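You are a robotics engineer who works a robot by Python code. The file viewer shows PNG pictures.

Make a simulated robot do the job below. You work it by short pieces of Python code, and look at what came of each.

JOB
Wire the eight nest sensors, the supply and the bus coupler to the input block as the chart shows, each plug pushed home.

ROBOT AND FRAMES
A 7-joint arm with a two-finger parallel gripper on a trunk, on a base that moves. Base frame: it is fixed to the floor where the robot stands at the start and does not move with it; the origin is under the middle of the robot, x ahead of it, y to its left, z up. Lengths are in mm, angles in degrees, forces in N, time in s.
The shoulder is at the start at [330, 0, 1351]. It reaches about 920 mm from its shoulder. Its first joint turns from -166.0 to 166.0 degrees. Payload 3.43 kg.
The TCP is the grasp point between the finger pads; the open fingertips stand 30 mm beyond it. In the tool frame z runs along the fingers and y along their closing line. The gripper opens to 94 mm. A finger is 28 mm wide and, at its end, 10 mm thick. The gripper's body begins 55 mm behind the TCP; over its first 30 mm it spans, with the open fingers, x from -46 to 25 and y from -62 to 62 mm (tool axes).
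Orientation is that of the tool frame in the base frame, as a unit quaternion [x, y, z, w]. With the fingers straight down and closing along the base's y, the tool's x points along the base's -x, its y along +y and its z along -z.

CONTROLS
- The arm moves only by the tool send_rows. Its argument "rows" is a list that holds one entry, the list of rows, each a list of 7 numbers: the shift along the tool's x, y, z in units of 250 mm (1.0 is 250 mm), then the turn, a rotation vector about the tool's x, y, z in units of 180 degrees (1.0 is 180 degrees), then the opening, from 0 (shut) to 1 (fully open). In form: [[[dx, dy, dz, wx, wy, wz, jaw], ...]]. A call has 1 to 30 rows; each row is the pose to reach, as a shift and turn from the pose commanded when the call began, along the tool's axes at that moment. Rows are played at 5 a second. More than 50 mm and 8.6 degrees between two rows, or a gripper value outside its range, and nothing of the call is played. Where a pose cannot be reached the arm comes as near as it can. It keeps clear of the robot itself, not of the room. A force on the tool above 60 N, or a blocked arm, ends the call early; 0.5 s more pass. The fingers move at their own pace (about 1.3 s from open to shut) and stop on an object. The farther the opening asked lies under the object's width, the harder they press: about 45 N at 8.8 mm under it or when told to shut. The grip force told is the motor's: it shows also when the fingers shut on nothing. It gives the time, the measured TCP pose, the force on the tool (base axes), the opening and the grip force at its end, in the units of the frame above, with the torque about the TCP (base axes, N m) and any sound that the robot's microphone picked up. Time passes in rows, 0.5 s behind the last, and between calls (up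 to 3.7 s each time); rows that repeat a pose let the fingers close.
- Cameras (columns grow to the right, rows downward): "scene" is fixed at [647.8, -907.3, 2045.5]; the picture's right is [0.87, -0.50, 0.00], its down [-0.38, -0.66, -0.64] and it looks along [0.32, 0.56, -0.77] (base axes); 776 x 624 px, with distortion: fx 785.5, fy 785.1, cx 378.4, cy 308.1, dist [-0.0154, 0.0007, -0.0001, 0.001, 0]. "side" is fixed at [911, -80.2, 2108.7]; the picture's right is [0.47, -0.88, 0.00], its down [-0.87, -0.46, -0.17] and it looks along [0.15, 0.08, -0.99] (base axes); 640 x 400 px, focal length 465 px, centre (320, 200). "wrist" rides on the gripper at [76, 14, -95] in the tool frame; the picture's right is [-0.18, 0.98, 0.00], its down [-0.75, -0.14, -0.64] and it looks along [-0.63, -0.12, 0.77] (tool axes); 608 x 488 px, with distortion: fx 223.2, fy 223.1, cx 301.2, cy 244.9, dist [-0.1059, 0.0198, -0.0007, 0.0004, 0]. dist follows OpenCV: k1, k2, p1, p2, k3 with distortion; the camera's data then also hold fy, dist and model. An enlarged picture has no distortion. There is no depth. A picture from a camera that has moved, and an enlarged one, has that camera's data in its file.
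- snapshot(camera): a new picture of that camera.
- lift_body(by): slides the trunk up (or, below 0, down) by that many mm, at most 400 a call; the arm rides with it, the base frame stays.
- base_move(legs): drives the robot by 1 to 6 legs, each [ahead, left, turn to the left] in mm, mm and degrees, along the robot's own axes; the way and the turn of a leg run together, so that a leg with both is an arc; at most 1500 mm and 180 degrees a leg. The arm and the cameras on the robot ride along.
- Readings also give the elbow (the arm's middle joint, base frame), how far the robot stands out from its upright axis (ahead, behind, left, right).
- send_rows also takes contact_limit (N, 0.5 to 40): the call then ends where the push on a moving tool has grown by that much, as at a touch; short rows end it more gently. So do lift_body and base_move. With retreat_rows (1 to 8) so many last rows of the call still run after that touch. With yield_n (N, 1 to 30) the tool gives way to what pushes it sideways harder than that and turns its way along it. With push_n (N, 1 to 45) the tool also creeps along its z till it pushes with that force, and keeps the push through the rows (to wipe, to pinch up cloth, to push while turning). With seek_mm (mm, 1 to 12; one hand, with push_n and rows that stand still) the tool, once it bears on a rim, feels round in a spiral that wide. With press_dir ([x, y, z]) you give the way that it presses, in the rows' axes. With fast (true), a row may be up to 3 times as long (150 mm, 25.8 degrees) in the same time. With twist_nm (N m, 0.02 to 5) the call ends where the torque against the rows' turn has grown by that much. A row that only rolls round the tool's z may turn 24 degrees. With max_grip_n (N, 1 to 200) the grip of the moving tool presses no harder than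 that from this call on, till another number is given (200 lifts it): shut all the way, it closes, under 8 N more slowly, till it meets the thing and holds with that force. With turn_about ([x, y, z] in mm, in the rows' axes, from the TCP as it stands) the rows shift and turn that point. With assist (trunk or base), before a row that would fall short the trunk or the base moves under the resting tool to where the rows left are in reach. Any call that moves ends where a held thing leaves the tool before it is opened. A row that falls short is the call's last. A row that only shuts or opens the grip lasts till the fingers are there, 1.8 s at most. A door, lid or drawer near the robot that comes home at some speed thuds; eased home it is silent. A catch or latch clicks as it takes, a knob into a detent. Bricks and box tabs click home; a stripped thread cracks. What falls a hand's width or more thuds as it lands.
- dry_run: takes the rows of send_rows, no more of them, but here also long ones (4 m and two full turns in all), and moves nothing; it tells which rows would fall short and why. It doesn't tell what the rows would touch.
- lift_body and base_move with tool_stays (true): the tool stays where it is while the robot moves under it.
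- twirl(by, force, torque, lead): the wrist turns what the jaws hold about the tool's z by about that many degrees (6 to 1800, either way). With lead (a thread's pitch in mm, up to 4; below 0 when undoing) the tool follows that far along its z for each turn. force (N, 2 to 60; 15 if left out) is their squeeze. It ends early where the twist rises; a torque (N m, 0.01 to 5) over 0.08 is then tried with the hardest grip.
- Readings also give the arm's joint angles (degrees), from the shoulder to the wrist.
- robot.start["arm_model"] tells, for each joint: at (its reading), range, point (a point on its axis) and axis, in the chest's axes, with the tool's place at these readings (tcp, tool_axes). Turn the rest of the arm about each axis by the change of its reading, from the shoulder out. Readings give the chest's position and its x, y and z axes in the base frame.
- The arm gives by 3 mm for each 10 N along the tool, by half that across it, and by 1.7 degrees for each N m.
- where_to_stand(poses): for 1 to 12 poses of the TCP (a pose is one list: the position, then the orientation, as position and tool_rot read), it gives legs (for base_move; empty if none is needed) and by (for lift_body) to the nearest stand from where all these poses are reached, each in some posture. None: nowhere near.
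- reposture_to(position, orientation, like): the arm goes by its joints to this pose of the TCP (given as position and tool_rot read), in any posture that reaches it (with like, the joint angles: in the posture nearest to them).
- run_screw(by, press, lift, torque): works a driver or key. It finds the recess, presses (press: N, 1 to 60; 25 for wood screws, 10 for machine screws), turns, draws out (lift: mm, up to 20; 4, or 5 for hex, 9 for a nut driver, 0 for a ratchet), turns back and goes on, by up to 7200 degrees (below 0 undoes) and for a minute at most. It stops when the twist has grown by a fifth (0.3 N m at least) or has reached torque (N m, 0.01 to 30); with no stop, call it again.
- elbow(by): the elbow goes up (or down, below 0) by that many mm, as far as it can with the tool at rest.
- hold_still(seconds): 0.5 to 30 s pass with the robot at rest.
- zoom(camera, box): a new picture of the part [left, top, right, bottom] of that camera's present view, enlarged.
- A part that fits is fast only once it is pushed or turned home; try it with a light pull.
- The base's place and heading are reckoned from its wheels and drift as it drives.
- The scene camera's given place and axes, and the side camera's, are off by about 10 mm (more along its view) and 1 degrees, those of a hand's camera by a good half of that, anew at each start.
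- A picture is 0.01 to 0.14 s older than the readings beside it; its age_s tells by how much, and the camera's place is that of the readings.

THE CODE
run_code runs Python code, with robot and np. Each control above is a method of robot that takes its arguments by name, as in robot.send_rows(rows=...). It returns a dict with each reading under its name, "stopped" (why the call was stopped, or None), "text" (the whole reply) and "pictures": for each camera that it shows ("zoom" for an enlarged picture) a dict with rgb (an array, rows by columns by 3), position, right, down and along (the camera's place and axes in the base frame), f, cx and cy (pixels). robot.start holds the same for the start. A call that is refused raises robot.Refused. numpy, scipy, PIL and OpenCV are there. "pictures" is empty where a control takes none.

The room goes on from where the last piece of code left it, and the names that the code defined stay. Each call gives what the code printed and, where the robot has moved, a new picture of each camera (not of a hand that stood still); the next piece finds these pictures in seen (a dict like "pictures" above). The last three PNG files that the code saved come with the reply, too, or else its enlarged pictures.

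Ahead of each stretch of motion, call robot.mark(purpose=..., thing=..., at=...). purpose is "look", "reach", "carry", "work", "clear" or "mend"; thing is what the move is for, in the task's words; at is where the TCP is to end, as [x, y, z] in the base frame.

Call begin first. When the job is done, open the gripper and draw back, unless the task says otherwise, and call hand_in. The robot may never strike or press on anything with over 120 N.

Request:
begin()

```text
The code runs in /workdir/runs/start0.
time_s: 0.0
position: [688.0, 388.7, 1132.8]
tool_rot: [0.0, 1.0, 0.001, 0.0]
force: [0.0, 0.2, -0.2]
ft_torque: [-0.01, -0.03, 0.0]
width: 94.1
finger_force: 0.0
joint angles: [-91.0, 81.0, 80.9, 84.1, -80.0, -98.0, 8.3]
elbow: [361.3, 368.7, 1299.5]
trunk travel left (down, up): [-546.0, 64.0]
robot x, y, heading: [-0.4, -1.9, -0.1]
stands out: [734.0, 450.0, 494.0, 290.0]
chest position: [329.3, -0.2, 1350.4]
chest axes: [[1.0, 0.0, -0.0001], [0.0, 1.0, -0.0002], [0.0001, 0.0002, 1.0]]
at 0 s; pictures: scene, wrist, side
```

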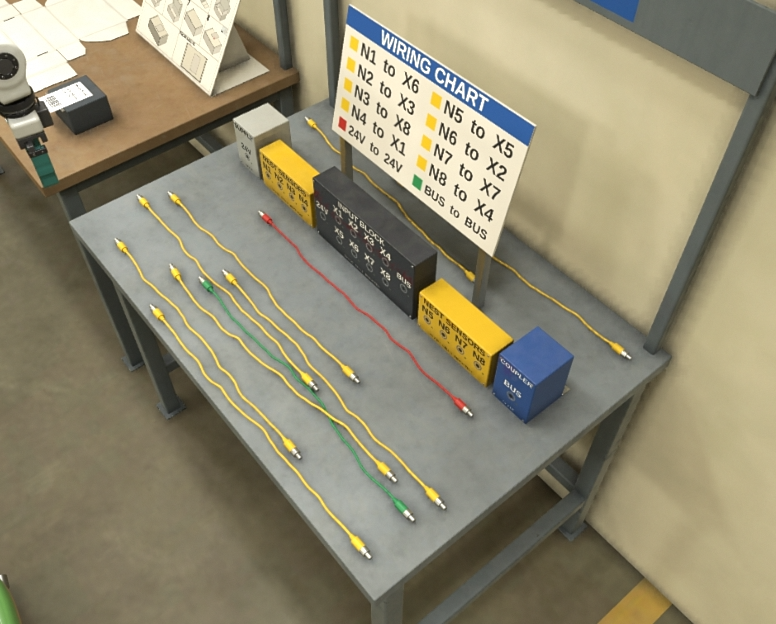

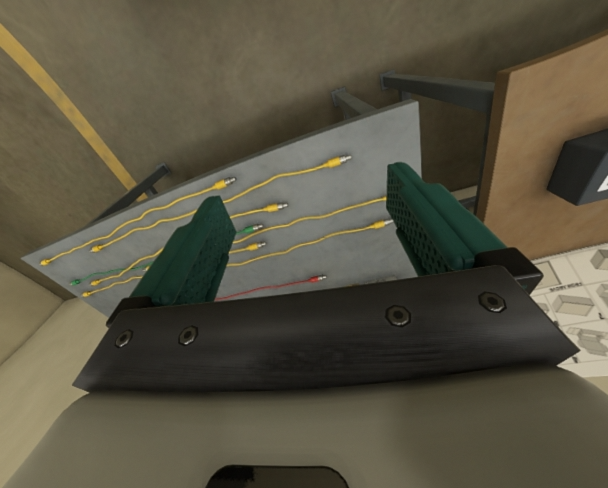

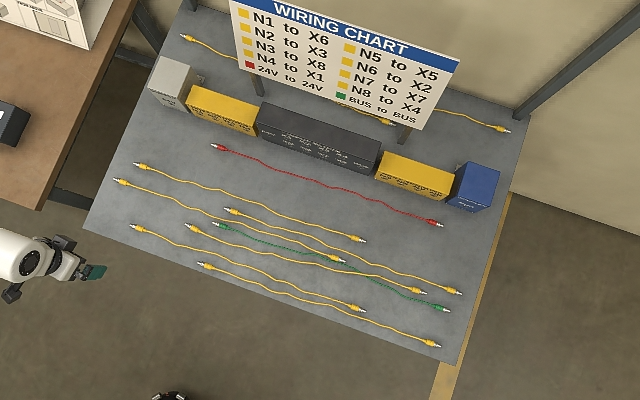

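```python
import numpy as np, cv2
from PIL import Image
print(robot.start.keys())
for k,v in robot.start.items():
    if k not in('pictures','text'): print(k,v)
for k,v in robot.start['pictures'].items():
    print(k,{a:(b if a!='rgb' else b.shape) for a,b in v.items()})
z=robot.zoom(camera='scene',box=[220,90,440,330])
print({a:(b if a!='rgb' else b.shape) for a,b in z['pictures']['zoom'].items()})
Image.fromarray(z['pictures']['zoom']['rgb']).save('a.png')
z=robot.zoom(camera='scene',box=[390,250,600,440])
Image.fromarray(z['pictures']['zoom']['rgb']).save('b.png')
z=robot.zoom(camera='scene',box=[320,0,550,260])
Image.fromarray(z['pictures']['zoom']['rgb']).save('c.png')
```

```text
dict_keys(['stopped', 'text', 'time_s', 'position', 'tool_rot', 'force', 'ft_torque', 'width', 'finger_force', 'joint angles', 'elbow', 'trunk travel left (down, up)', 'robot x, y, heading', 'stands out', 'chest position', 'chest axes', 'pictures', 'arm_model'])
stopped None
time_s 0.0
position [688.0, 388.7, 1132.8]
tool_rot [0.0, 1.0, 0.001, 0.0]
force [0.0, 0.2, -0.2]
ft_torque [-0.01, -0.03, 0.0]
width 94.1
finger_force 0.0
joint angles [-91.0, 81.0, 80.9, 84.1, -80.0, -98.0, 8.3]
elbow [361.3, 368.7, 1299.5]
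trunk travel left (down, up) [-546.0, 64.0]
robot x, y, heading [-0.4, -1.9, -0.1]
stands out [734.0, 450.0, 494.0, 290.0]
chest position [329.3, -0.2, 1350.4]
chest axes [[1.0, 0.0, -0.0001], [0.0, 1.0, -0.0002], [0.0001, 0.0002, 1.0]]
arm_model {'at': [-91.01, 81.0, 80.89, 84.11, -80.02, -98.03, 8.28], 'range': [[-164.0, 164.0], [-66.0, 124.0], [-147.0, 147.0], [2.0, 147.0], [-164.0, 164.0], [-115.0, 115.0], [-172.0, 172.0]], 'point': [[-0.2, -0.2, 100.3], [-0.2, -0.2, 0.3], [-2.1, 109.7, -17.1], [30.4, 367.7, -51.8], [129.1, 419.5, -43.6], [357.6, 387.6, -12.3], [357.6, 387.6, -82.3]], 'axis': [[0.0001, 0.0002, -1.0], [0.9998, 0.0176, 0.0002], [-0.0174, 0.9876, -0.1562], [0.1611, -0.1515, -0.9752], [0.9798, 0.1432, 0.1396], [0.1447, -0.9895, -0.0001], [-0.0001, 0.0001, -1.0]], 'slides': [False, False, False, False, False, False, False], 'tcp': [357.6, 387.7, -217.3], 'tool_axes': [[-1.0, -0.0007, 0.0001], [-0.0007, 1.0, 0.0001], [-0.0001, 0.0001, -1.0]]}
scene {'position': array([ 647.8, -907.3, 2045.5]), 'right': array([ 0.866, -0.5  ,  0.   ]), 'down': array([-0.3833, -0.6639, -0.6421]), 'along': array([ 0.3211,  0.5561, -0.7666]), 'f': 785.5, 'cx': 378.4, 'cy': 308.1, 'fy': 785.1, 'dist': array([-0.0154,  0.0007, -0.0001,  0.001 ,  0.    ]), 'model': 'radial', 'age_s': 0.027, 'rgb': (624, 776, 3)}
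wrist {'position': array([ 612.6,  402.2, 1227.8]), 'right': array([ 0.1852,  0.9827, -0.0014]), 'down': array([ 0.7539, -0.1412,  0.6417]), 'along': array([ 0.6304, -0.1198, -0.7669]), 'f': 223.2, 'cx': 301.2, 'cy': 244.9, 'fy': 223.1, 'dist': array([-0.1059,  0.0198, -0.0007,  0.0004,  0.    ]), 'model': 'radial', 'age_s': 0.036, 'rgb': (488, 608, 3)}
side {'position': array([ 911. ,  -80.2, 2108.7]), 'right': array([ 0.4705, -0.8824,  0.    ]), 'down': array([-0.8703, -0.464 , -0.1653]), 'along': array([ 0.1459,  0.0778, -0.9862]), 'f': 465.1, 'cx': 320.0, 'cy': 200.0, 'age_s': 0.036, 'rgb': (400, 640, 3)}
{'position': array([ 647.8, -907.3, 2045.5]), 'right': array([ 0.866, -0.5  ,  0.   ]), 'down': array([-0.3833, -0.6639, -0.6421]), 'along': array([ 0.3211,  0.5561, -0.7666]), 'f': 2051.7, 'cx': 514.8, 'cy': 571.2, 'age_s': 0.027, 'rgb': (628, 776, 3)}
at 0 s; pictures: a.png, b.png, c.png
```

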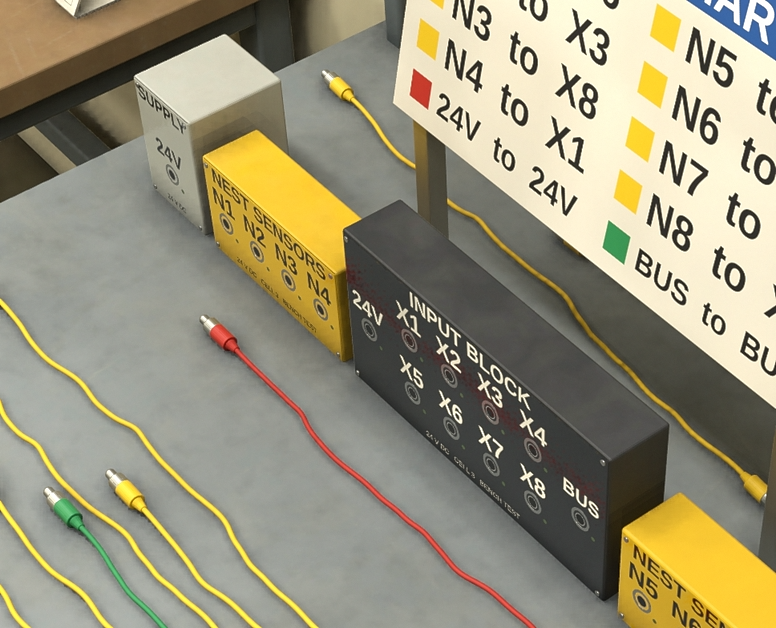

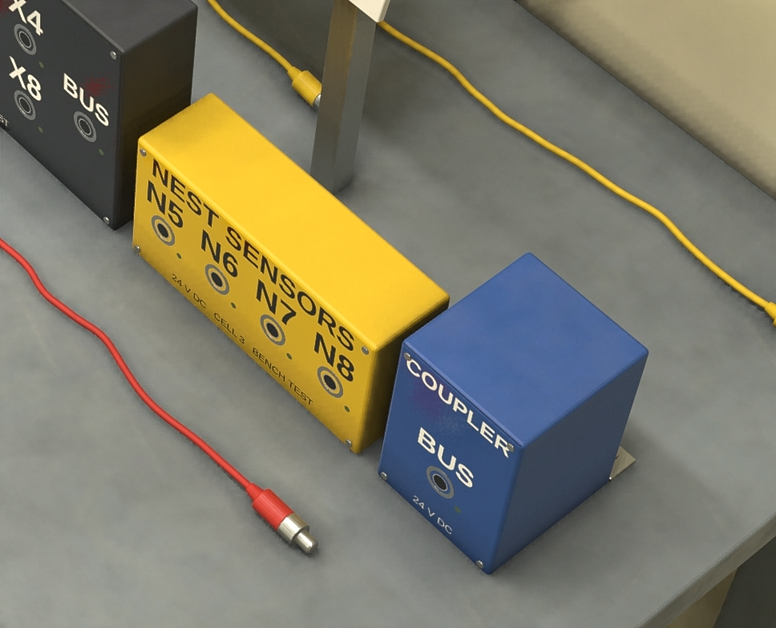

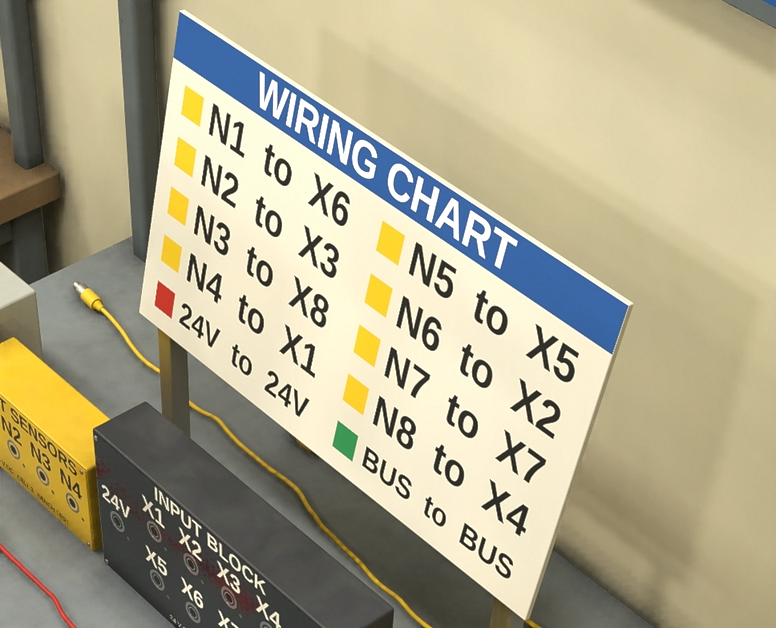

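```python
def Z(cam,box,name=None):
    z=robot.zoom(camera=cam,box=list(box))['pictures']['zoom']
    if name: Image.fromarray(z['rgb']).save(name)
    return z
z1=Z('side',[130,0,350,160],'a.png')
z2=Z('side',[320,80,540,240],'b.png')
z3=Z('side',[100,130,320,290],'c.png')
for z in (z1,z2,z3): print({a:(b if a!='rgb' else b.shape) for a,b in z.items()})
```

```text
{'position': array([ 911. ,  -80.2, 2108.7]), 'right': array([ 0.4705, -0.8824,  0.    ]), 'down': array([-0.8703, -0.464 , -0.1653]), 'along': array([ 0.1459,  0.0778, -0.9862]), 'f': 1162.8, 'cx': 520.0, 'cy': 500.0, 'age_s': 0.036, 'rgb': (400, 640, 3)}
{'position': array([ 911. ,  -80.2, 2108.7]), 'right': array([ 0.4705, -0.8824,  0.    ]), 'down': array([-0.8703, -0.464 , -0.1653]), 'along': array([ 0.1459,  0.0778, -0.9862]), 'f': 1162.8, 'cx': 45.0, 'cy': 300.0, 'age_s': 0.036, 'rgb': (400, 640, 3)}
{'position': array([ 911. ,  -80.2, 2108.7]), 'right': array([ 0.4705, -0.8824,  0.    ]), 'down': array([-0.8703, -0.464 , -0.1653]), 'along': array([ 0.1459,  0.0778, -0.9862]), 'f': 1162.8, 'cx': 595.0, 'cy': 175.0, 'age_s': 0.036, 'rgb': (400, 640, 3)}
at 0 s; pictures: a.png, b.png, c.png
```

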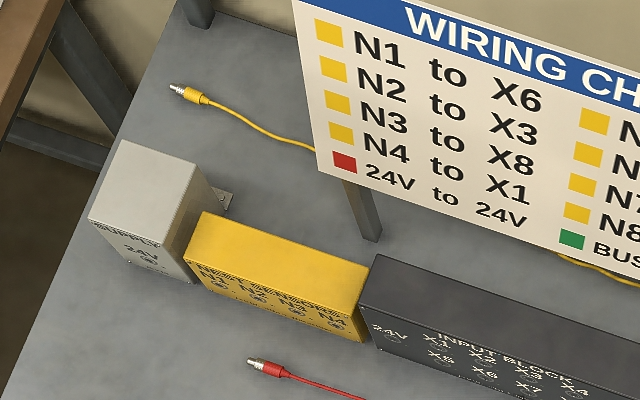

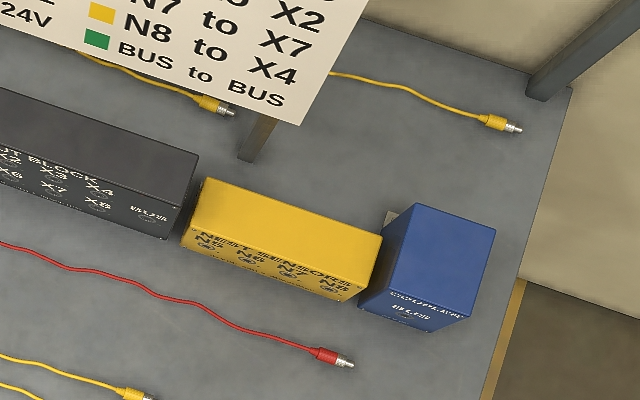

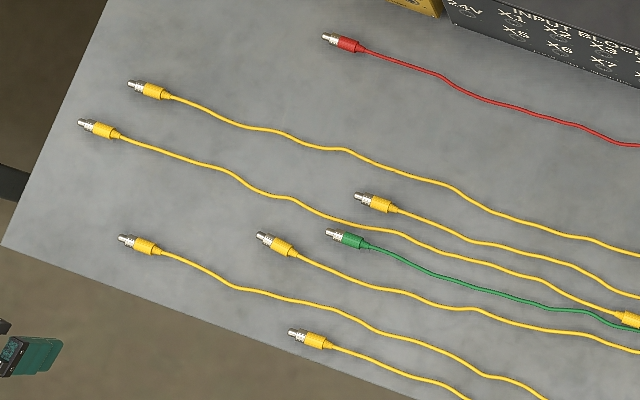

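```python
def ray(c,u,v):
    fy=c.get('fy',c['f'])
    x=(u-c['cx'])/c['f']; y=(v-c['cy'])/fy
    if 'dist' in c:
        p=cv2.undistortPoints(np.array([[[u,v]]],float),np.array([[c['f'],0,c['cx']],[0,fy,c['cy']],[0,0,1]]),np.array(c['dist']))[0,0]
        x,y=p
    d=x*np.array(c['right'])+y*np.array(c['down'])+np.array(c['along'])
    return np.array(c['position'],float),d/np.linalg.norm(d)
def proj(c,P):
    P=np.atleast_2d(np.array(P,float))-c['position']
    R=np.array([c['right'],c['down'],c['along']])
    Q=P@R.T
    x=Q[:,0]/Q[:,2];y=Q[:,1]/Q[:,2]
    if 'dist' in c:
        k1,k2,p1,p2,k3=c['dist'];r2=x*x+y*y
        f=1+k1*r2+k2*r2**2+k3*r2**3
        x,y=x*f+2*p1*x*y+p2*(r2+2*x*x),y*f+p1*(r2+2*y*y)+2*p2*x*y
    return np.c_[c['f']*x+c['cx'],c.get('fy',c['f'])*y+c['cy']].squeeze()
def tri(rays):
    A=np.zeros((3,3));b=np.zeros(3)
    for o,d in rays:
        M=np.eye(3)-np.outer(d,d);A+=M;b+=M@o
    p=np.linalg.solve(A,b)
    e=[np.linalg.norm((np.eye(3)-np.outer(d,d))@(p-o)) for o,d in rays]
    return p,e
def onz(c,u,v,z):
    o,d=ray(c,u,v);return o+d*(z-o[2])/d[2]
S0=robot.start['pictures']['scene'];D0=robot.start['pictures']['side'];W0=robot.start['pictures']['wrist']
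np.set_printoptions(precision=1,suppress=True,linewidth=160)
pairs={'benchFL':((71,222),(83,229)),'benchFR':((372,599),(456,365)),'benchBR':((671,357),(533,114)),
'redL':((265,217),(219,147)),'redR':((463,407),(431,222)),'greenR':((403,511),(439,308)),'A_L':((175,200),(141,166)),'D_R':((361,545),(430,342)),
'G_L':((311,122),(188,37)),'H_R':((619,350),(501,128)),'chartBR':((492,259),(422,130)),'chartBL':((331,128),(239,68)),'chartTR':((536,124),(460,59)),
'coupTFR':((532,386),(490,207)),'supTFL':((233,119),(147,87))}
for k,(a,b) in pairs.items():
    p,e=tri([ray(S0,*a),ray(D0,*b)]);print(k,p,np.round(e,1))
```

```text
benchFL [701.2 590.7 776.9] [12.2 12.2]
benchFR [ 871.2 -515.3  782.7] [8.1 8.1]
benchBR [1611.9 -403.9  806.8] [9.8 9.8]
redL [1092.3  358.8  800.7] [12.3 12.3]
redR [1196.4 -285.1  784.3] [3.8 3.8]
greenR [ 989.5 -409.5  783.1] [4.8 4.8]
A_L [938.  539.4 779.7] [12.4 12.4]
D_R [ 896.1 -427.1  784.2] [4.2 4.2]
G_L [1338.4  605.8  816.4] [14.4 14.4]
H_R [1531.4 -339.9  807.4] [7.4 7.4]
chartBR [1351.5 -131.9  972.9] [8.3 8.3]
chartBL [1270.8  356.4  986. ] [11.9 11.9]
chartTR [1406.6 -121.2 1255.2] [6.4 6.4]
coupTFR [1267.7 -378.5  924.4] [8.4 8.4]
supTFL [1125.6  573.2  923.7] [14.3 14.3]
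at 0 s; pictures: none, as the robot has not moved
```

```python
za=Z('scene',[400,355,530,459],'a.png')
zb=Z('scene',[300,195,430,299],'b.png')
zc=Z('side',[380,270,487,357],'c.png')
for z in (za,zb,zc): print(z['f'],z['cx'],z['cy'],z['rgb'].shape)
```

```text
4687.7 -128.9 -276.7 (628, 776, 3)
4684.8 468.1 679.0 (628, 776, 3)
2138.5 -201.8 -321.8 (400, 640, 3)
at 0 s; pictures: a.png, b.png, c.png
```

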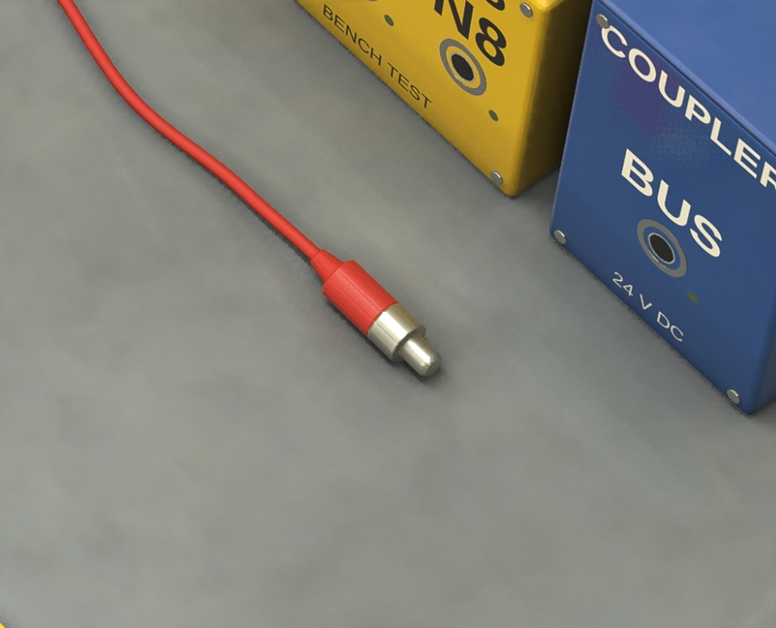

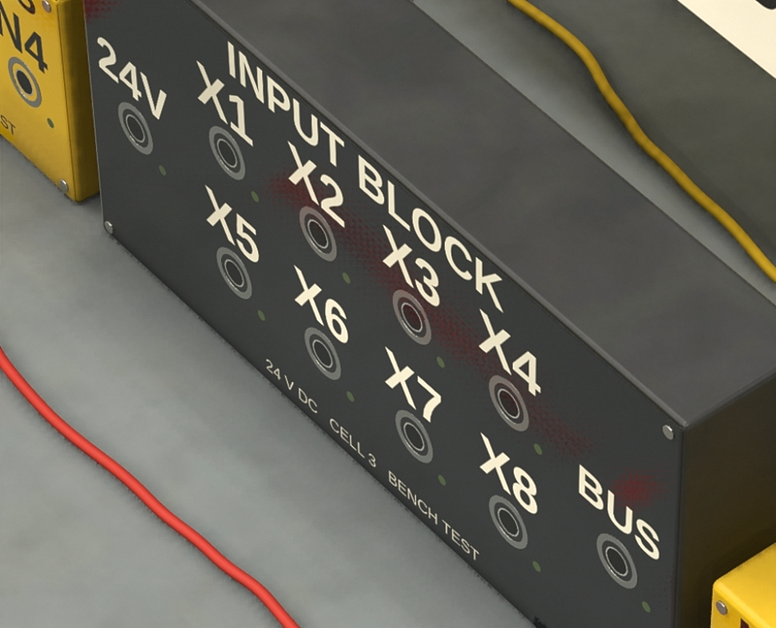

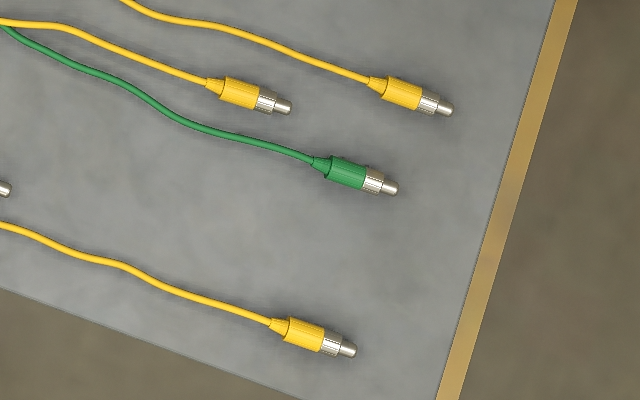

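```python
SZ={'scene':(776,624),'side':(640,400),'wrist':(608,488)}
F0={'scene':785.5,'side':465.1,'wrist':223.2}
C0={'scene':(378.4,308.1),'side':(320,200),'wrist':(301.2,244.9)}
def mosaic(cam,box,s=6):
    W,H=SZ[cam];tw,th=W/s,H/s
    l,t,r,b=box
    f=F0[cam]*s;cx=(C0[cam][0]-l)*s;cy=(C0[cam][1]-t)*s
    w,h=int((r-l)*s),int((b-t)*s)
    out=np.zeros((h,w,3),np.uint8);best=np.zeros((h,w),np.float32)
    nx=int(np.ceil((r-l-tw)/(tw*0.9)))+1 if r-l>tw else 1
    ny=int(np.ceil((b-t-th)/(th*0.9)))+1 if b-t>th else 1
    for y in np.linspace(t,max(t,b-th),ny):
        for x in np.linspace(l,max(l,r-tw),nx):
            z=robot.zoom(camera=cam,box=[float(x),float(y),float(min(W,x+tw)),float(min(H,y+th))])['pictures']['zoom']
            k=f/z['f'];M=np.array([[k,0,cx-k*z['cx']],[0,k,cy-k*z['cy']]])
            hh,ww=z['rgb'].shape[:2]
            yy,xx=np.mgrid[:hh,:ww];wt=(np.minimum(np.minimum(xx,ww-1-xx),np.minimum(yy,hh-1-yy))+1).astype(np.float32)
            im=cv2.warpAffine(z['rgb'],M,(w,h),flags=cv2.INTER_CUBIC);wt=cv2.warpAffine(wt,M,(w,h))
            m=wt>best;out[m]=im[m];best[m]=wt[m]
    c={k:z[k] for k in('position','right','down','along')};c.update(f=f,cx=cx,cy=cy,rgb=out,cam=cam)
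    return c
import time
t0=time.time()
MS=mosaic('scene',[0,0,776,624],5);print(time.time()-t0)
MD=mosaic('side',[0,0,640,400],6);print(time.time()-t0)
print(MS['rgb'].shape,MD['rgb'].shape)
def crop(c,box,name,k=1,grid=None,pts=None):
    l,t,r,b=[int(x) for x in box];l=max(l,0);t=max(t,0)
    im=c['rgb'][t:b,l:r].copy()
    if k!=1: im=cv2.resize(im,None,fx=k,fy=k,interpolation=cv2.INTER_CUBIC if k>1 else cv2.INTER_AREA)
    if grid:
        for x in range((l//grid+1)*grid,r,grid):
            X=int(round((x-l+.5)*k-.5));cv2.line(im,(X,0),(X,8),(255,0,255),1);cv2.putText(im,str(x),(X+2,18),0,0.35,(255,0,255),1)
        for y in range((t//grid+1)*grid,b,grid):
            Y=int(round((y-t+.5)*k-.5));cv2.line(im,(0,Y),(8,Y),(255,0,255),1);cv2.putText(im,str(y),(10,Y+4),0,0.35,(255,0,255),1)
    if pts is not None:
        for p in np.atleast_2d(pts):
            X,Y=(p[0]-l+.5)*k-.5,(p[1]-t+.5)*k-.5
            if abs(X)<1e4 and abs(Y)<1e4: cv2.drawMarker(im,(int(round(X)),int(round(Y))),(0,255,255),cv2.MARKER_CROSS,9,1)
    if name: Image.fromarray(im).save(name)
    return im
crop(MS,[1100,450,2100,1450],'a.png');crop(MD,[0,1200,900,2000],'b.png');crop(MS,[0,200,500,1000],'c.png')
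```

```text
69.56105399131775
116.14992070198059
(3120, 3880, 3) (2400, 3840, 3)
at 0 s; pictures: a.png, b.png, c.png
```

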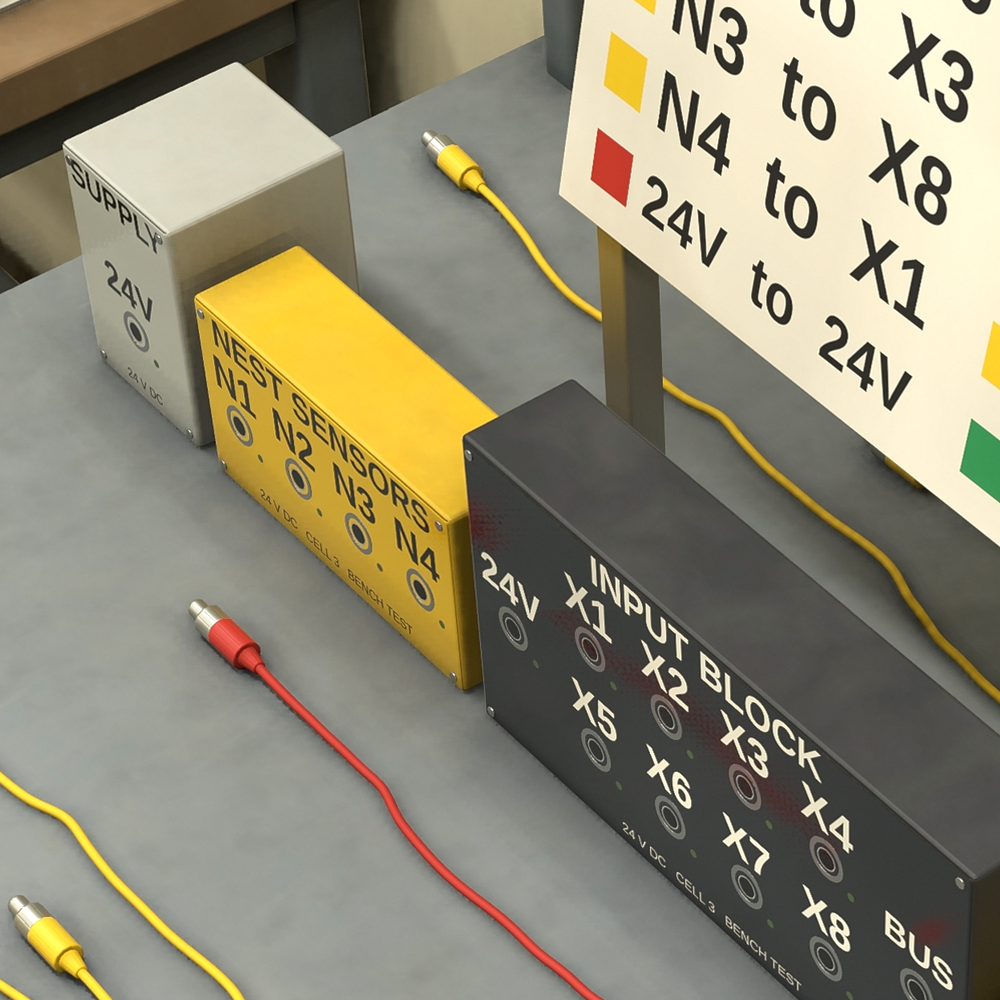

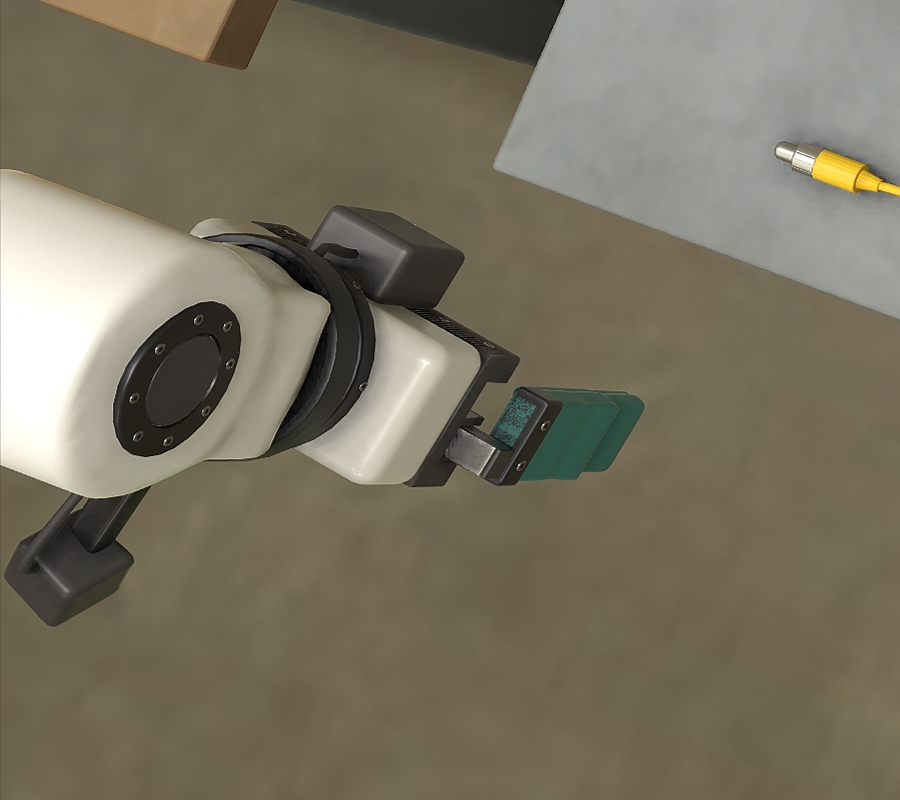

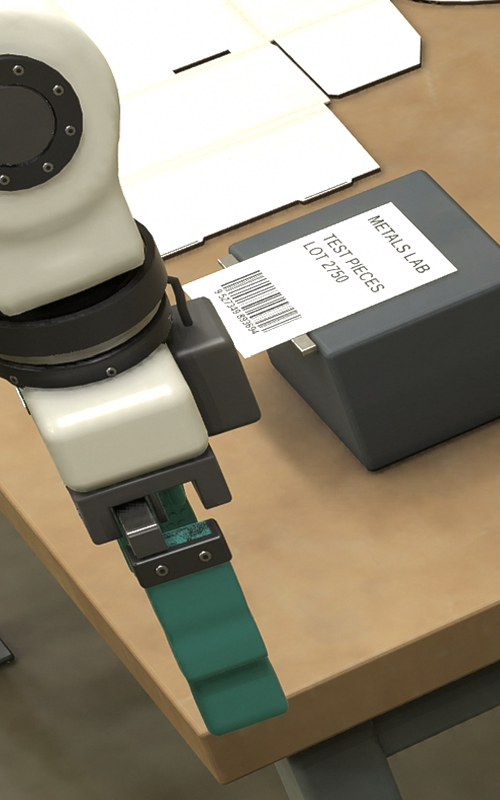

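```python
import pickle
pickle.dump((MS,MD),open('mos0.pkl','wb'))
crop(MS,[1950,1200,2950,2200],'a.png');crop(MD,[850,100,1850,1100],'b.png');crop(MD,[2100,450,3250,1450],'c.png')
```

```text
at 0 s; pictures: a.png, b.png, c.png
```

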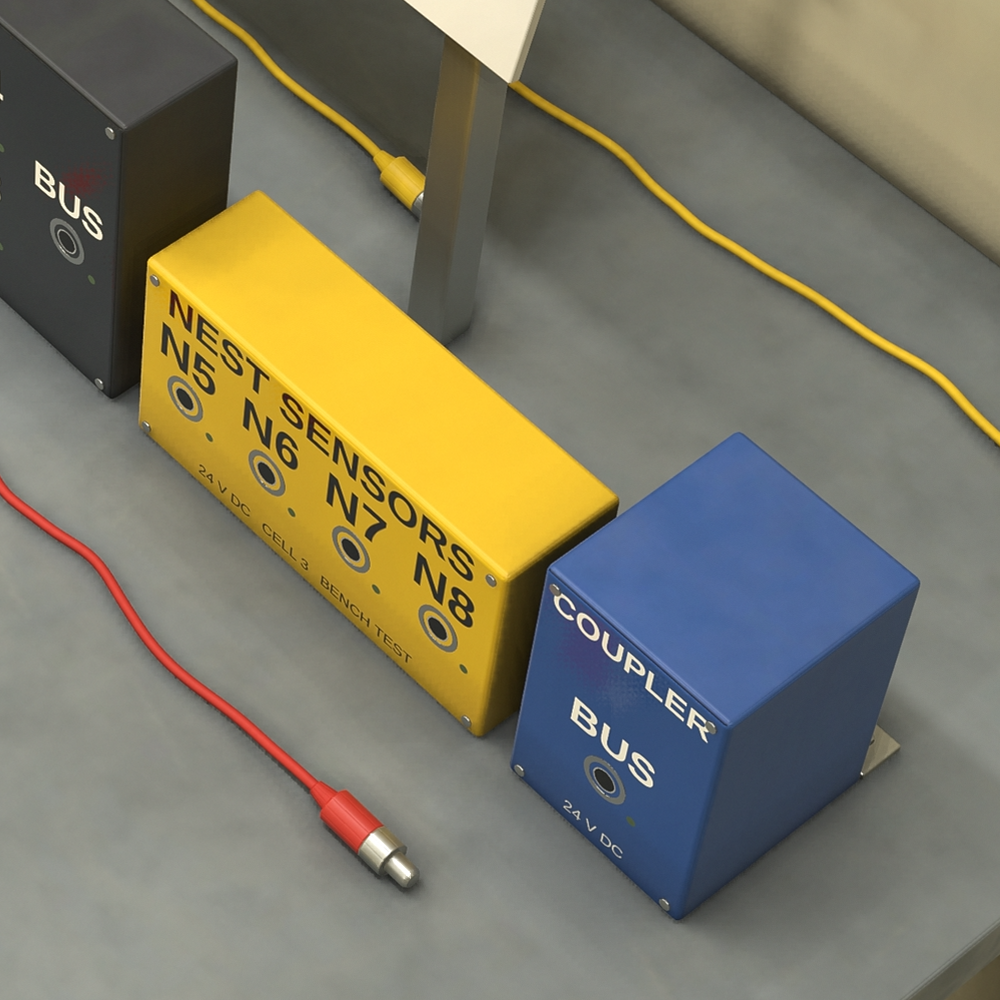

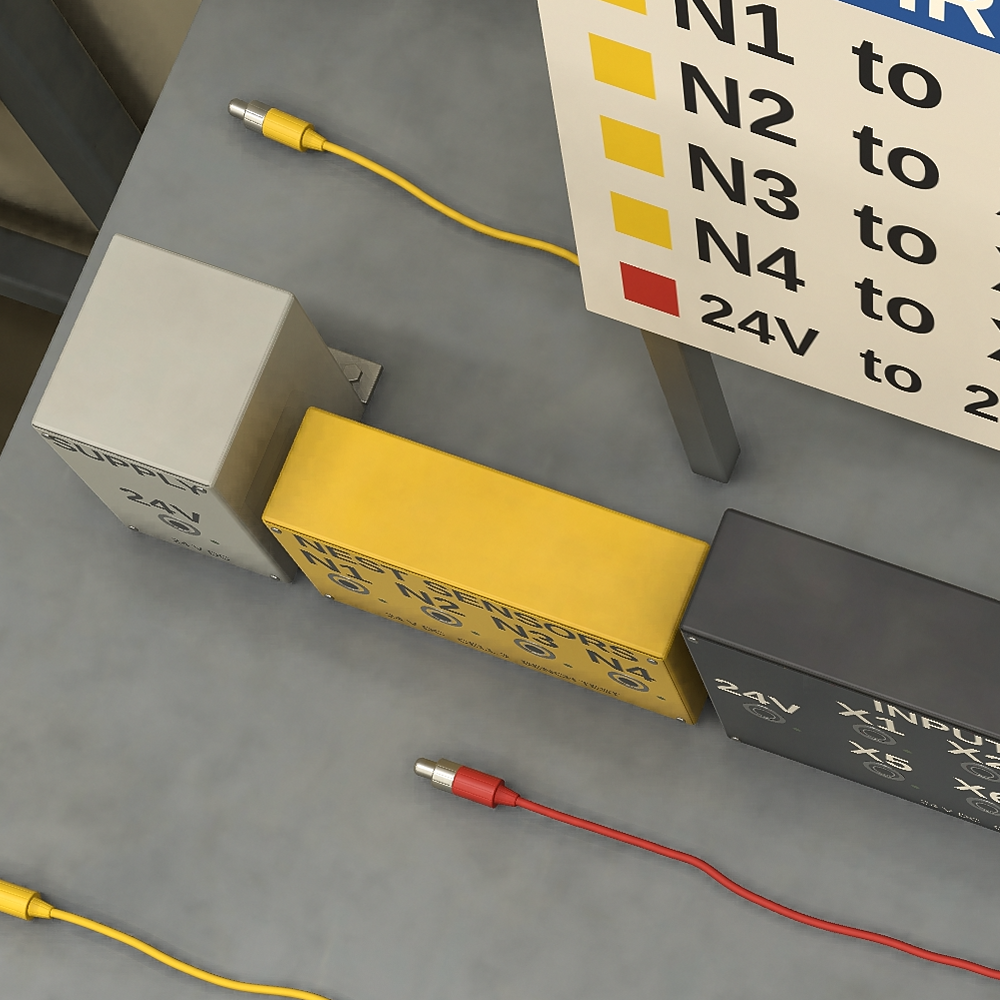

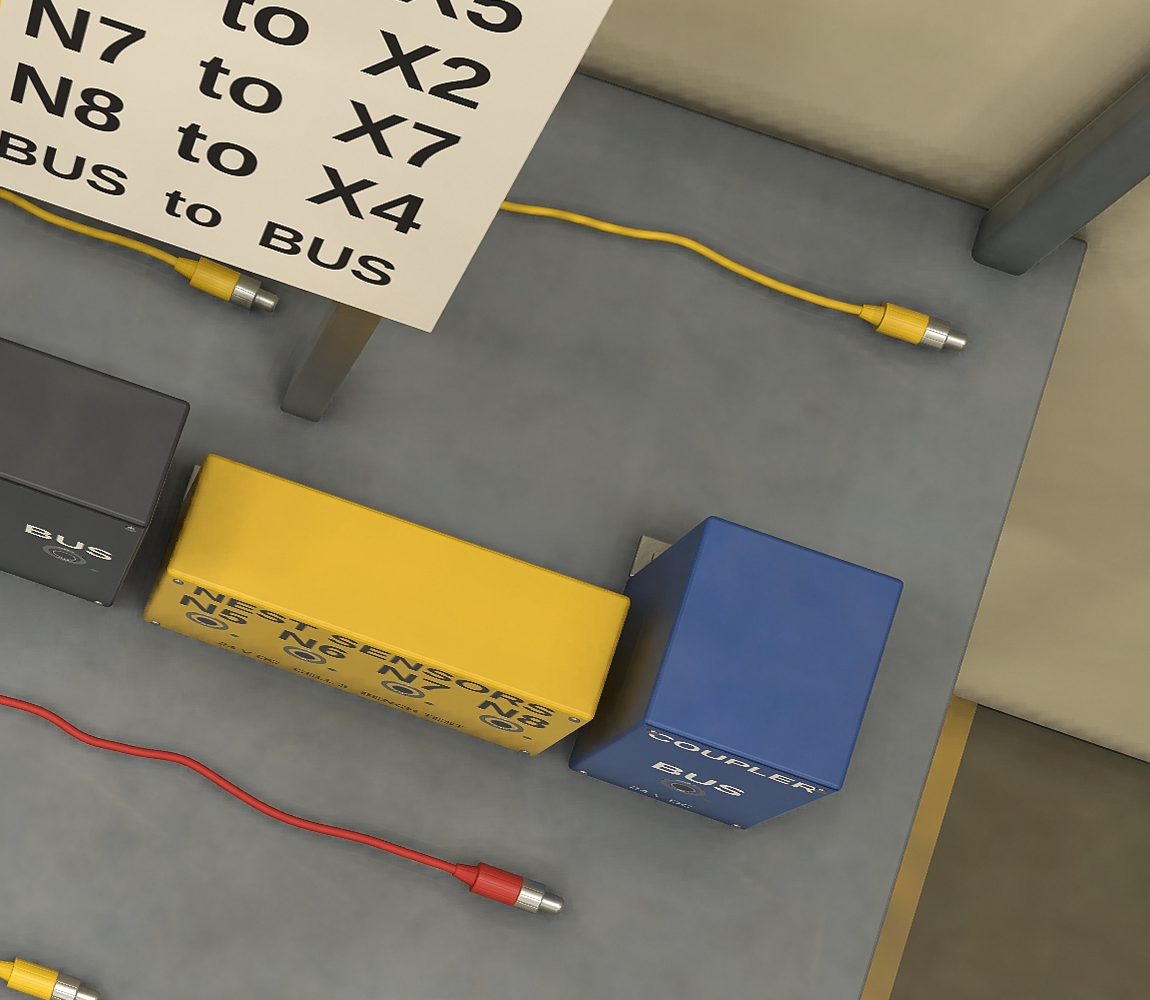

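```python
MW0=mosaic('wrist',[0,80,480,330],4)
crop(MW0,[0,0,1920,1000],'a.png',k=0.7)
def colmask(im,col):
    h=cv2.cvtColor(im,cv2.COLOR_RGB2HSV).astype(int)
    H,S,V=h[...,0],h[...,1],h[...,2]
    if col=='y': return (H>=17)&(H<=32)&(S>135)&(V>95)
    if col=='r': return ((H<=7)|(H>=172))&(S>120)&(V>60)
    if col=='g': return (H>=58)&(H<=85)&(S>85)&(V>45)
def blobs(c,col,rmin):
    m=colmask(c['rgb'],col).astype(np.uint8)
    m=cv2.morphologyEx(m,cv2.MORPH_CLOSE,np.ones((3,3),np.uint8))
    k=cv2.getStructuringElement(cv2.MORPH_ELLIPSE,(2*rmin+1,2*rmin+1))
    o=cv2.morphologyEx(m,cv2.MORPH_OPEN,k)
    n,l,st,ce=cv2.connectedComponentsWithStats(o)
    return [(ce[i],st[i,4]) for i in range(1,n) if st[i,4]<12000]
for c,nm in((MS,'scene'),(MD,'side')):
    for col in'yrg':
        for p,a in blobs(c,col,9): print(nm,col,p,a,onz(c,*p,790))
```

```text
scene y [1769.   214.9] 2352 [1614.4  909.7  790. ]
scene y [1753.8  321. ] 2233 [1554.5  818.8  790. ]
scene y [1739.2  423. ] 2095 [1500.3  736.4  790. ]
scene y [2179.9  499.4] 3126 [1671.3  556.7  790. ]
scene y [1725.1  521.7] 1978 [1450.7  661.   790. ]
scene y [2155.   608.6] 2965 [1608.5  482.9  790. ]
scene y [1560.   617.5] 1262 [1337.  631.  790.]
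scene y [2131.   713.1] 2739 [1551.8  416.2  790. ]
scene y [1711.4  726.4] 1639 [1362.7  513.1  790. ]
scene y [2108.1  813.9] 2586 [1499.9  355.2  790. ]
scene y [1319.5  847.3] 456 [1152.3  526.8  790. ]
scene y [875.4 995. ] 1590 [926.1 534.1 790. ]
scene y [ 718.8 1012.1] 1593 [858.2 559.7 790. ]
scene y [ 608.6 1235.4] 1833 [766.7 443.4 790. ]
scene y [ 879.4 1370.2] 1941 [842.3 305.8 790. ]
scene y [2350.9 1377. ] 1560 [1391.5  -15.9  790. ]
scene y [1156.2 1395.9] 2005 [940.1 232.  790. ]
scene y [ 791.8 1573.4] 2269 [770.3 215.9 790. ]
scene y [3082.4 1737.5] 2322 [1534.8 -323.8  790. ]
scene y [2387.9 1764.6] 322 [1286.4 -196.   790. ]
scene y [1733.8 1851.2] 2044 [1040.8 -102.9  790. ]
scene y [1529.1 1888. ] 2036 [963.7 -78.5 790. ]
scene y [1441.1 2221.1] 2473 [ 869.8 -194.4  790. ]
scene y [1911.4 2336.6] 2798 [ 994.6 -320.6  790. ]
scene y [2154.9 2467.2] 3074 [1042.5 -406.8  790. ]
scene y [1781.4 2711.4] 3346 [ 886.9 -419.4  790. ]
scene r [1711.4  617.1] 1871 [1405.2  592.   790. ]
scene r [1334.9 1094.5] 1725 [1085.4  364.   790. ]
scene r [2293.7 2014. ] 2377 [1188.4 -275.2  790. ]
scene g [177.8 718.1] 1131 [694.3 906.7 790. ]
scene g [2085.8  910.5] 2380 [1452.5  299.6  790. ]
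scene g [1038.1 1431.4] 2012 [888.3 238.3 790. ]
scene g [1997.5 2526.9] 3023 [ 983.5 -398.6  790. ]
side y [1461.5   79.1] 2953 [1510.5  506.4  790. ]
side y [1472.1  165.7] 2627 [1471.2  477.8  790. ]
side y [1138.6  229.9] 1517 [1360.7  610.1  790. ]
side y [1482.   245.8] 2314 [1435.3  451.7  790. ]
side y [2098.3  291.2] 3185 [1560.7  163.8  790. ]
side y [1490.8  319.9] 2037 [1402.3  427.8  790. ]
side y [2083.   370.4] 2825 [1519.1  150.9  790. ]
side y [2069.1  443.4] 2459 [1481.1  139.   790. ]
side y [2056.2  511.4] 2179 [1446.1  128.   790. ]
side y [1242.6  698.6] 1684 [1170.3  437.3  790. ]
side y [1338.1  733.3] 1573 [1177.   386.7  790. ]
side y [2310.5  726.8] 1510 [1405.5  -34.8  790. ]
side y [1428.3  765.7] 1936 [1183.5  339.2  790. ]
side y [2997.7  771.6] 1660 [1544.  -343.4  790. ]
side y [1515.4  792.5] 1624 [1191.7  294.6  790. ]
side y [864.  999.4] 1651 [952.2 522.2 790. ]
side y [2267.3 1056.3] 1423 [1247.2  -91.2  790. ]
side y [2355.1 1089.7] 2095 [1252.4 -136.   790. ]
side y [ 743.8 1093.6] 1675 [885.1 548.8 790. ]
side y [2455.8 1122.8] 1748 [1260.7 -186.1  790. ]
side y [2556.9 1157.6] 1792 [1268.3 -236.4  790. ]
side y [3043.6 1219. ] 3538 [1350.9 -455.   790. ]
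side y [1409.  1270.8] 1642 [961.1 222.9 790. ]
side y [ 842.9 1372.1] 1782 [792.7 435.7 790. ]
side y [1170.8 1373.6] 1697 [865.3 298.1 790. ]
side y [2127.3 1427. ] 1652 [1056.2 -113.8  790. ]
side y [2937.5 1570.6] 3605 [1175.  -479.9  790. ]
side y [2004.2 1544.7] 1672 [979.9 -88.2 790. ]
side y [1252.9 1598.4] 1787 [792.4 210.3 790. ]
side y [2490.2 1738.9] 1793 [1006.8 -329.   790. ]
side y [2702.3 1739.1] 1827 [1053.  -415.9  790. ]
side y [2124.6 1843.5] 1799 [ 884.9 -201.1  790. ]
side y [2573.8 2053.7] 1972 [ 898.1 -424.7  790. ]
side r [1499.5  389. ] 1811 [1372.   405.6  790. ]
side r [1330.4  887.3] 1593 [1107.3  350.7  790. ]
side r [2591.8 1332.3] 1706 [1200.1 -288.   790. ]
side g [2044.3  574.3] 1880 [1413.9  117.8  790. ]
side g [1341.  1358.1] 1600 [909.6 230.5 790. ]
side g [ 583.4 1639.2] 5706 [629.  476.6 790. ]
side g [2629.8 1843.5] 1777 [ 994.5 -406.7  790. ]
at 0 s; pictures: a.png
```

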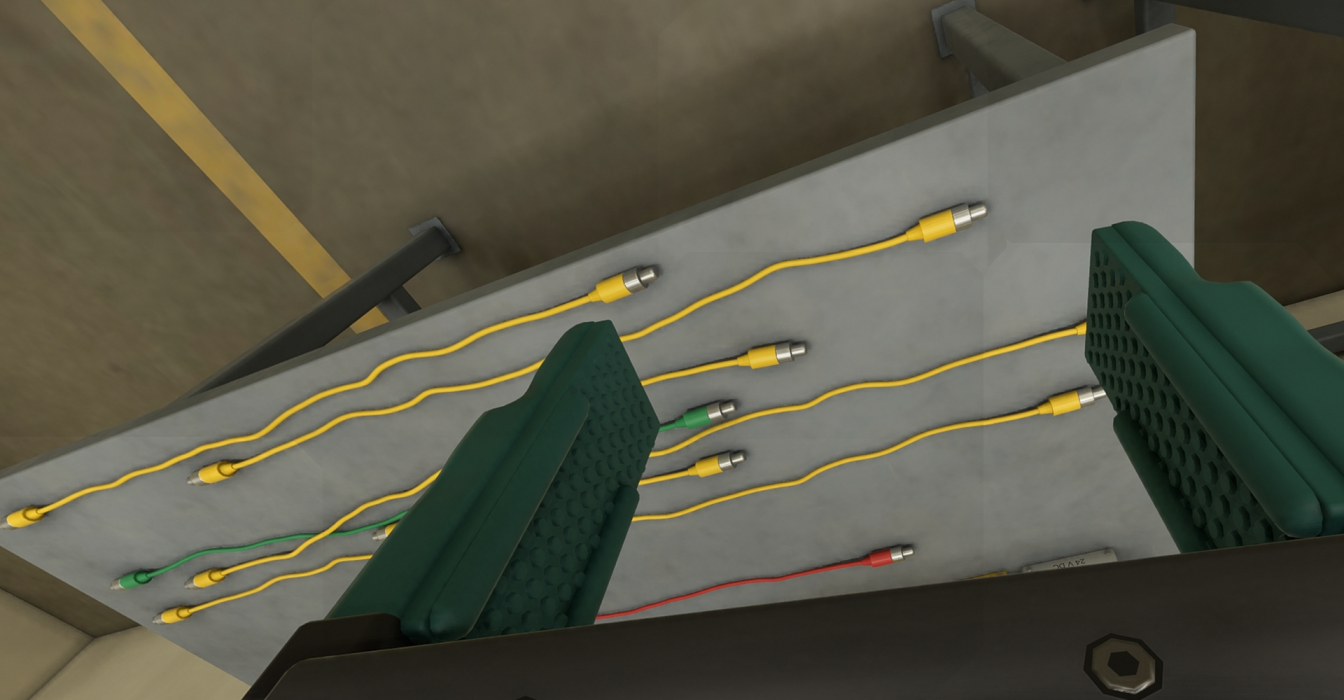

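```python
from scipy.spatial.transform import Rotation as Rot
from scipy.optimize import least_squares
def camR(c): return np.array([c['right'],c['down'],c['along']]).T
def orth(R):
    u,s,vt=np.linalg.svd(R);return u@vt
def nrm(c,u,v): return np.array([(u-c['cx'])/c['f'],(v-c['cy'])/c['f']])
OB=[] # (cam, viewid, landmark, xy normalised, sigma)
VW={'w0':dict(p=np.array(robot.start['position']),R=Rot.from_quat(robot.start['tool_rot']).as_matrix(),ep=0)}
def addob(c,name,u,v,sig,view=None): OB.append((c['cam'],view,name,nrm(c,u,v),sig/c['f']))
sc={(1100,450):dict(S24=(136,331),N1=(240,426),N2=(298,480),N3=(359,534),N4=(421,590),B24=(513,629),X1=(590,649),X2=(666,717),X3=(745,787),X4=(826,859),X5=(596,749),X6=(670,817),X7=(747,886),X8=(826,958),
 NL_TL=(200,314),NL_TR=(439,525),NL_BL=(224,466),NL_BR=(457,676),IB_TL=(468,455),IB_BL=(490,712),SUP_BL=(103,355),SUP_BR=(192,433)),
 (1950,1200):dict(BBUS=(66,241),N5=(184,399),N6=(266,473),N7=(351,550),N8=(438,628),CBUS=(604,779),IB_TR=(109,132),IB_BR=(99,384),NR_TL=(154,281),NR_BL=(146,428),NR_TR=(490,580),NR_BR=(466,722),C_BL=(518,771),C_BR=(664,905))}
sd={(850,100):dict(S24=(179,524),N1=(348,583),N2=(441,616),N3=(534,649),N4=(628,682),B24=(765,714),X1=(874,735),X5=(883,770),NL_TL=(275,530),NL_TR=(652,661),NL_BL=(327,597),NL_BR=(680,719),IB_TL=(692,639),IB_BL=(735,738),SUP_BL=(132,528),SUP_BR=(275,577)),
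 (2100,450):dict(BBUS=(63,555),N5=(207,621),N6=(304,655),N7=(402,689),N8=(501,723),CBUS=(683,788),IB_TR=(131,528),IB_BR=(98,602),NR_TL=(177,581),NR_BL=(154,623),NR_TR=(574,719),NR_BR=(524,752),C_BL=(583,772),C_BR=(737,826))}
for c,dd in((MS,sc),(MD,sd)):
    for o,d in dd.items():
        for k,(u,v) in d.items(): addob(c,k,u+o[0],v+o[1],1.0)
pl=dict(A_L=((875.4,995.0),(864,999.4),(1064,402)),B_L=((718.8,1012.1),(743.8,1093.6),None),C_L=((608.6,1235.4),(842.9,1372.1),(938,226)),E_L=((879.4,1370.2),(1170.8,1373.6),(762,357)),
F_L=((1156.2,1395.9),(1409,1270.8),(707,466)),D_L=((791.8,1573.4),(1252.9,1598.4),(612,289)),G_R=((2350.9,1377),(2310.5,726.8),None),H_R=((3082.4,1737.5),(2997.7,771.6),None),G_L=((1560,617.5),(1138.6,229.9),None),
A_R=((1733.8,1851.2),(2127.3,1427),None),F_R=((1529.1,1888),(2004.2,1544.7),None),C_R=((1441.1,2221.1),(2124.6,1843.5),(215,472)),E_R=((1911.4,2336.6),(2490.2,1738.9),(208,577)),B_R=((2154.9,2467.2),(2702.3,1739.1),(176,615)),
D_R=((1781.4,2711.4),(2573.8,2053.7),(24,517)),R_L=((1334.9,1094.5),(1330.4,887.3),(880,557)),R_R=((2293.7,2014),(2591.8,1332.3),None),V_L=((1038.1,1431.4),(1341,1358.1),(697,417)),V_R=((1997.5,2526.9),(2629.8,1843.5),(134,580)))
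wb=[p for col in 'yrg' for p,a in blobs(MW0,col,7)]
for k,(a,b,w) in pl.items():
    addob(MS,'p'+k,*a,2.0);addob(MD,'p'+k,*b,2.0)
    if w:
        w=np.array(w)/.7;q=min(wb,key=lambda p:np.linalg.norm(p-w))
        if np.linalg.norm(q-w)<8: w=q
        addob(MW0,'p'+k,*w,2.5,'w0')
ch=[((1769,214.9),(1461.5,79.1)),((1753.8,321),(1472.1,165.7)),((1739.2,423),(1482,245.8)),((1725.1,521.7),(1490.8,319.9)),((1711.4,617.1),(1499.5,389)),((2179.9,499.4),(2098.3,291.2)),((2155,608.6),(2083,370.4)),((2131,713.1),(2069.1,443.4)),((2108.1,813.9),(2056.2,511.4)),((2085.8,910.5),(2044.3,574.3))]
for i,(a,b) in enumerate(ch): addob(MS,'ch%d'%i,*a,0.7);addob(MD,'ch%d'%i,*b,0.7)
R0=VW['w0']['R'];p0=VW['w0']['p']
WP0=R0.T@(W0['position']-p0);WR0=orth(R0.T@camR(W0));print(WP0,WR0)
tips=[p0+R0@np.array([x,y,30]) for x in(-14,14) for y in(-47,47,-57,57)]
crop(MW0,[700,250,1750,750],'a.png',pts=proj(MW0,tips),grid=100)
crop(MD,[400,1500,750,1750],'b.png',k=2,pts=proj(MD,tips),grid=50)
crop(MS,[80,680,380,980],'c.png',k=2,pts=proj(MS,tips),grid=50)
```

```text
[ 75.4  13.7 -95. ] [[-0.2 -0.8 -0.6]
 [ 1.  -0.1 -0.1]
 [ 0.  -0.6  0.8]]
at 0 s; pictures: a.png, b.png, c.png
```

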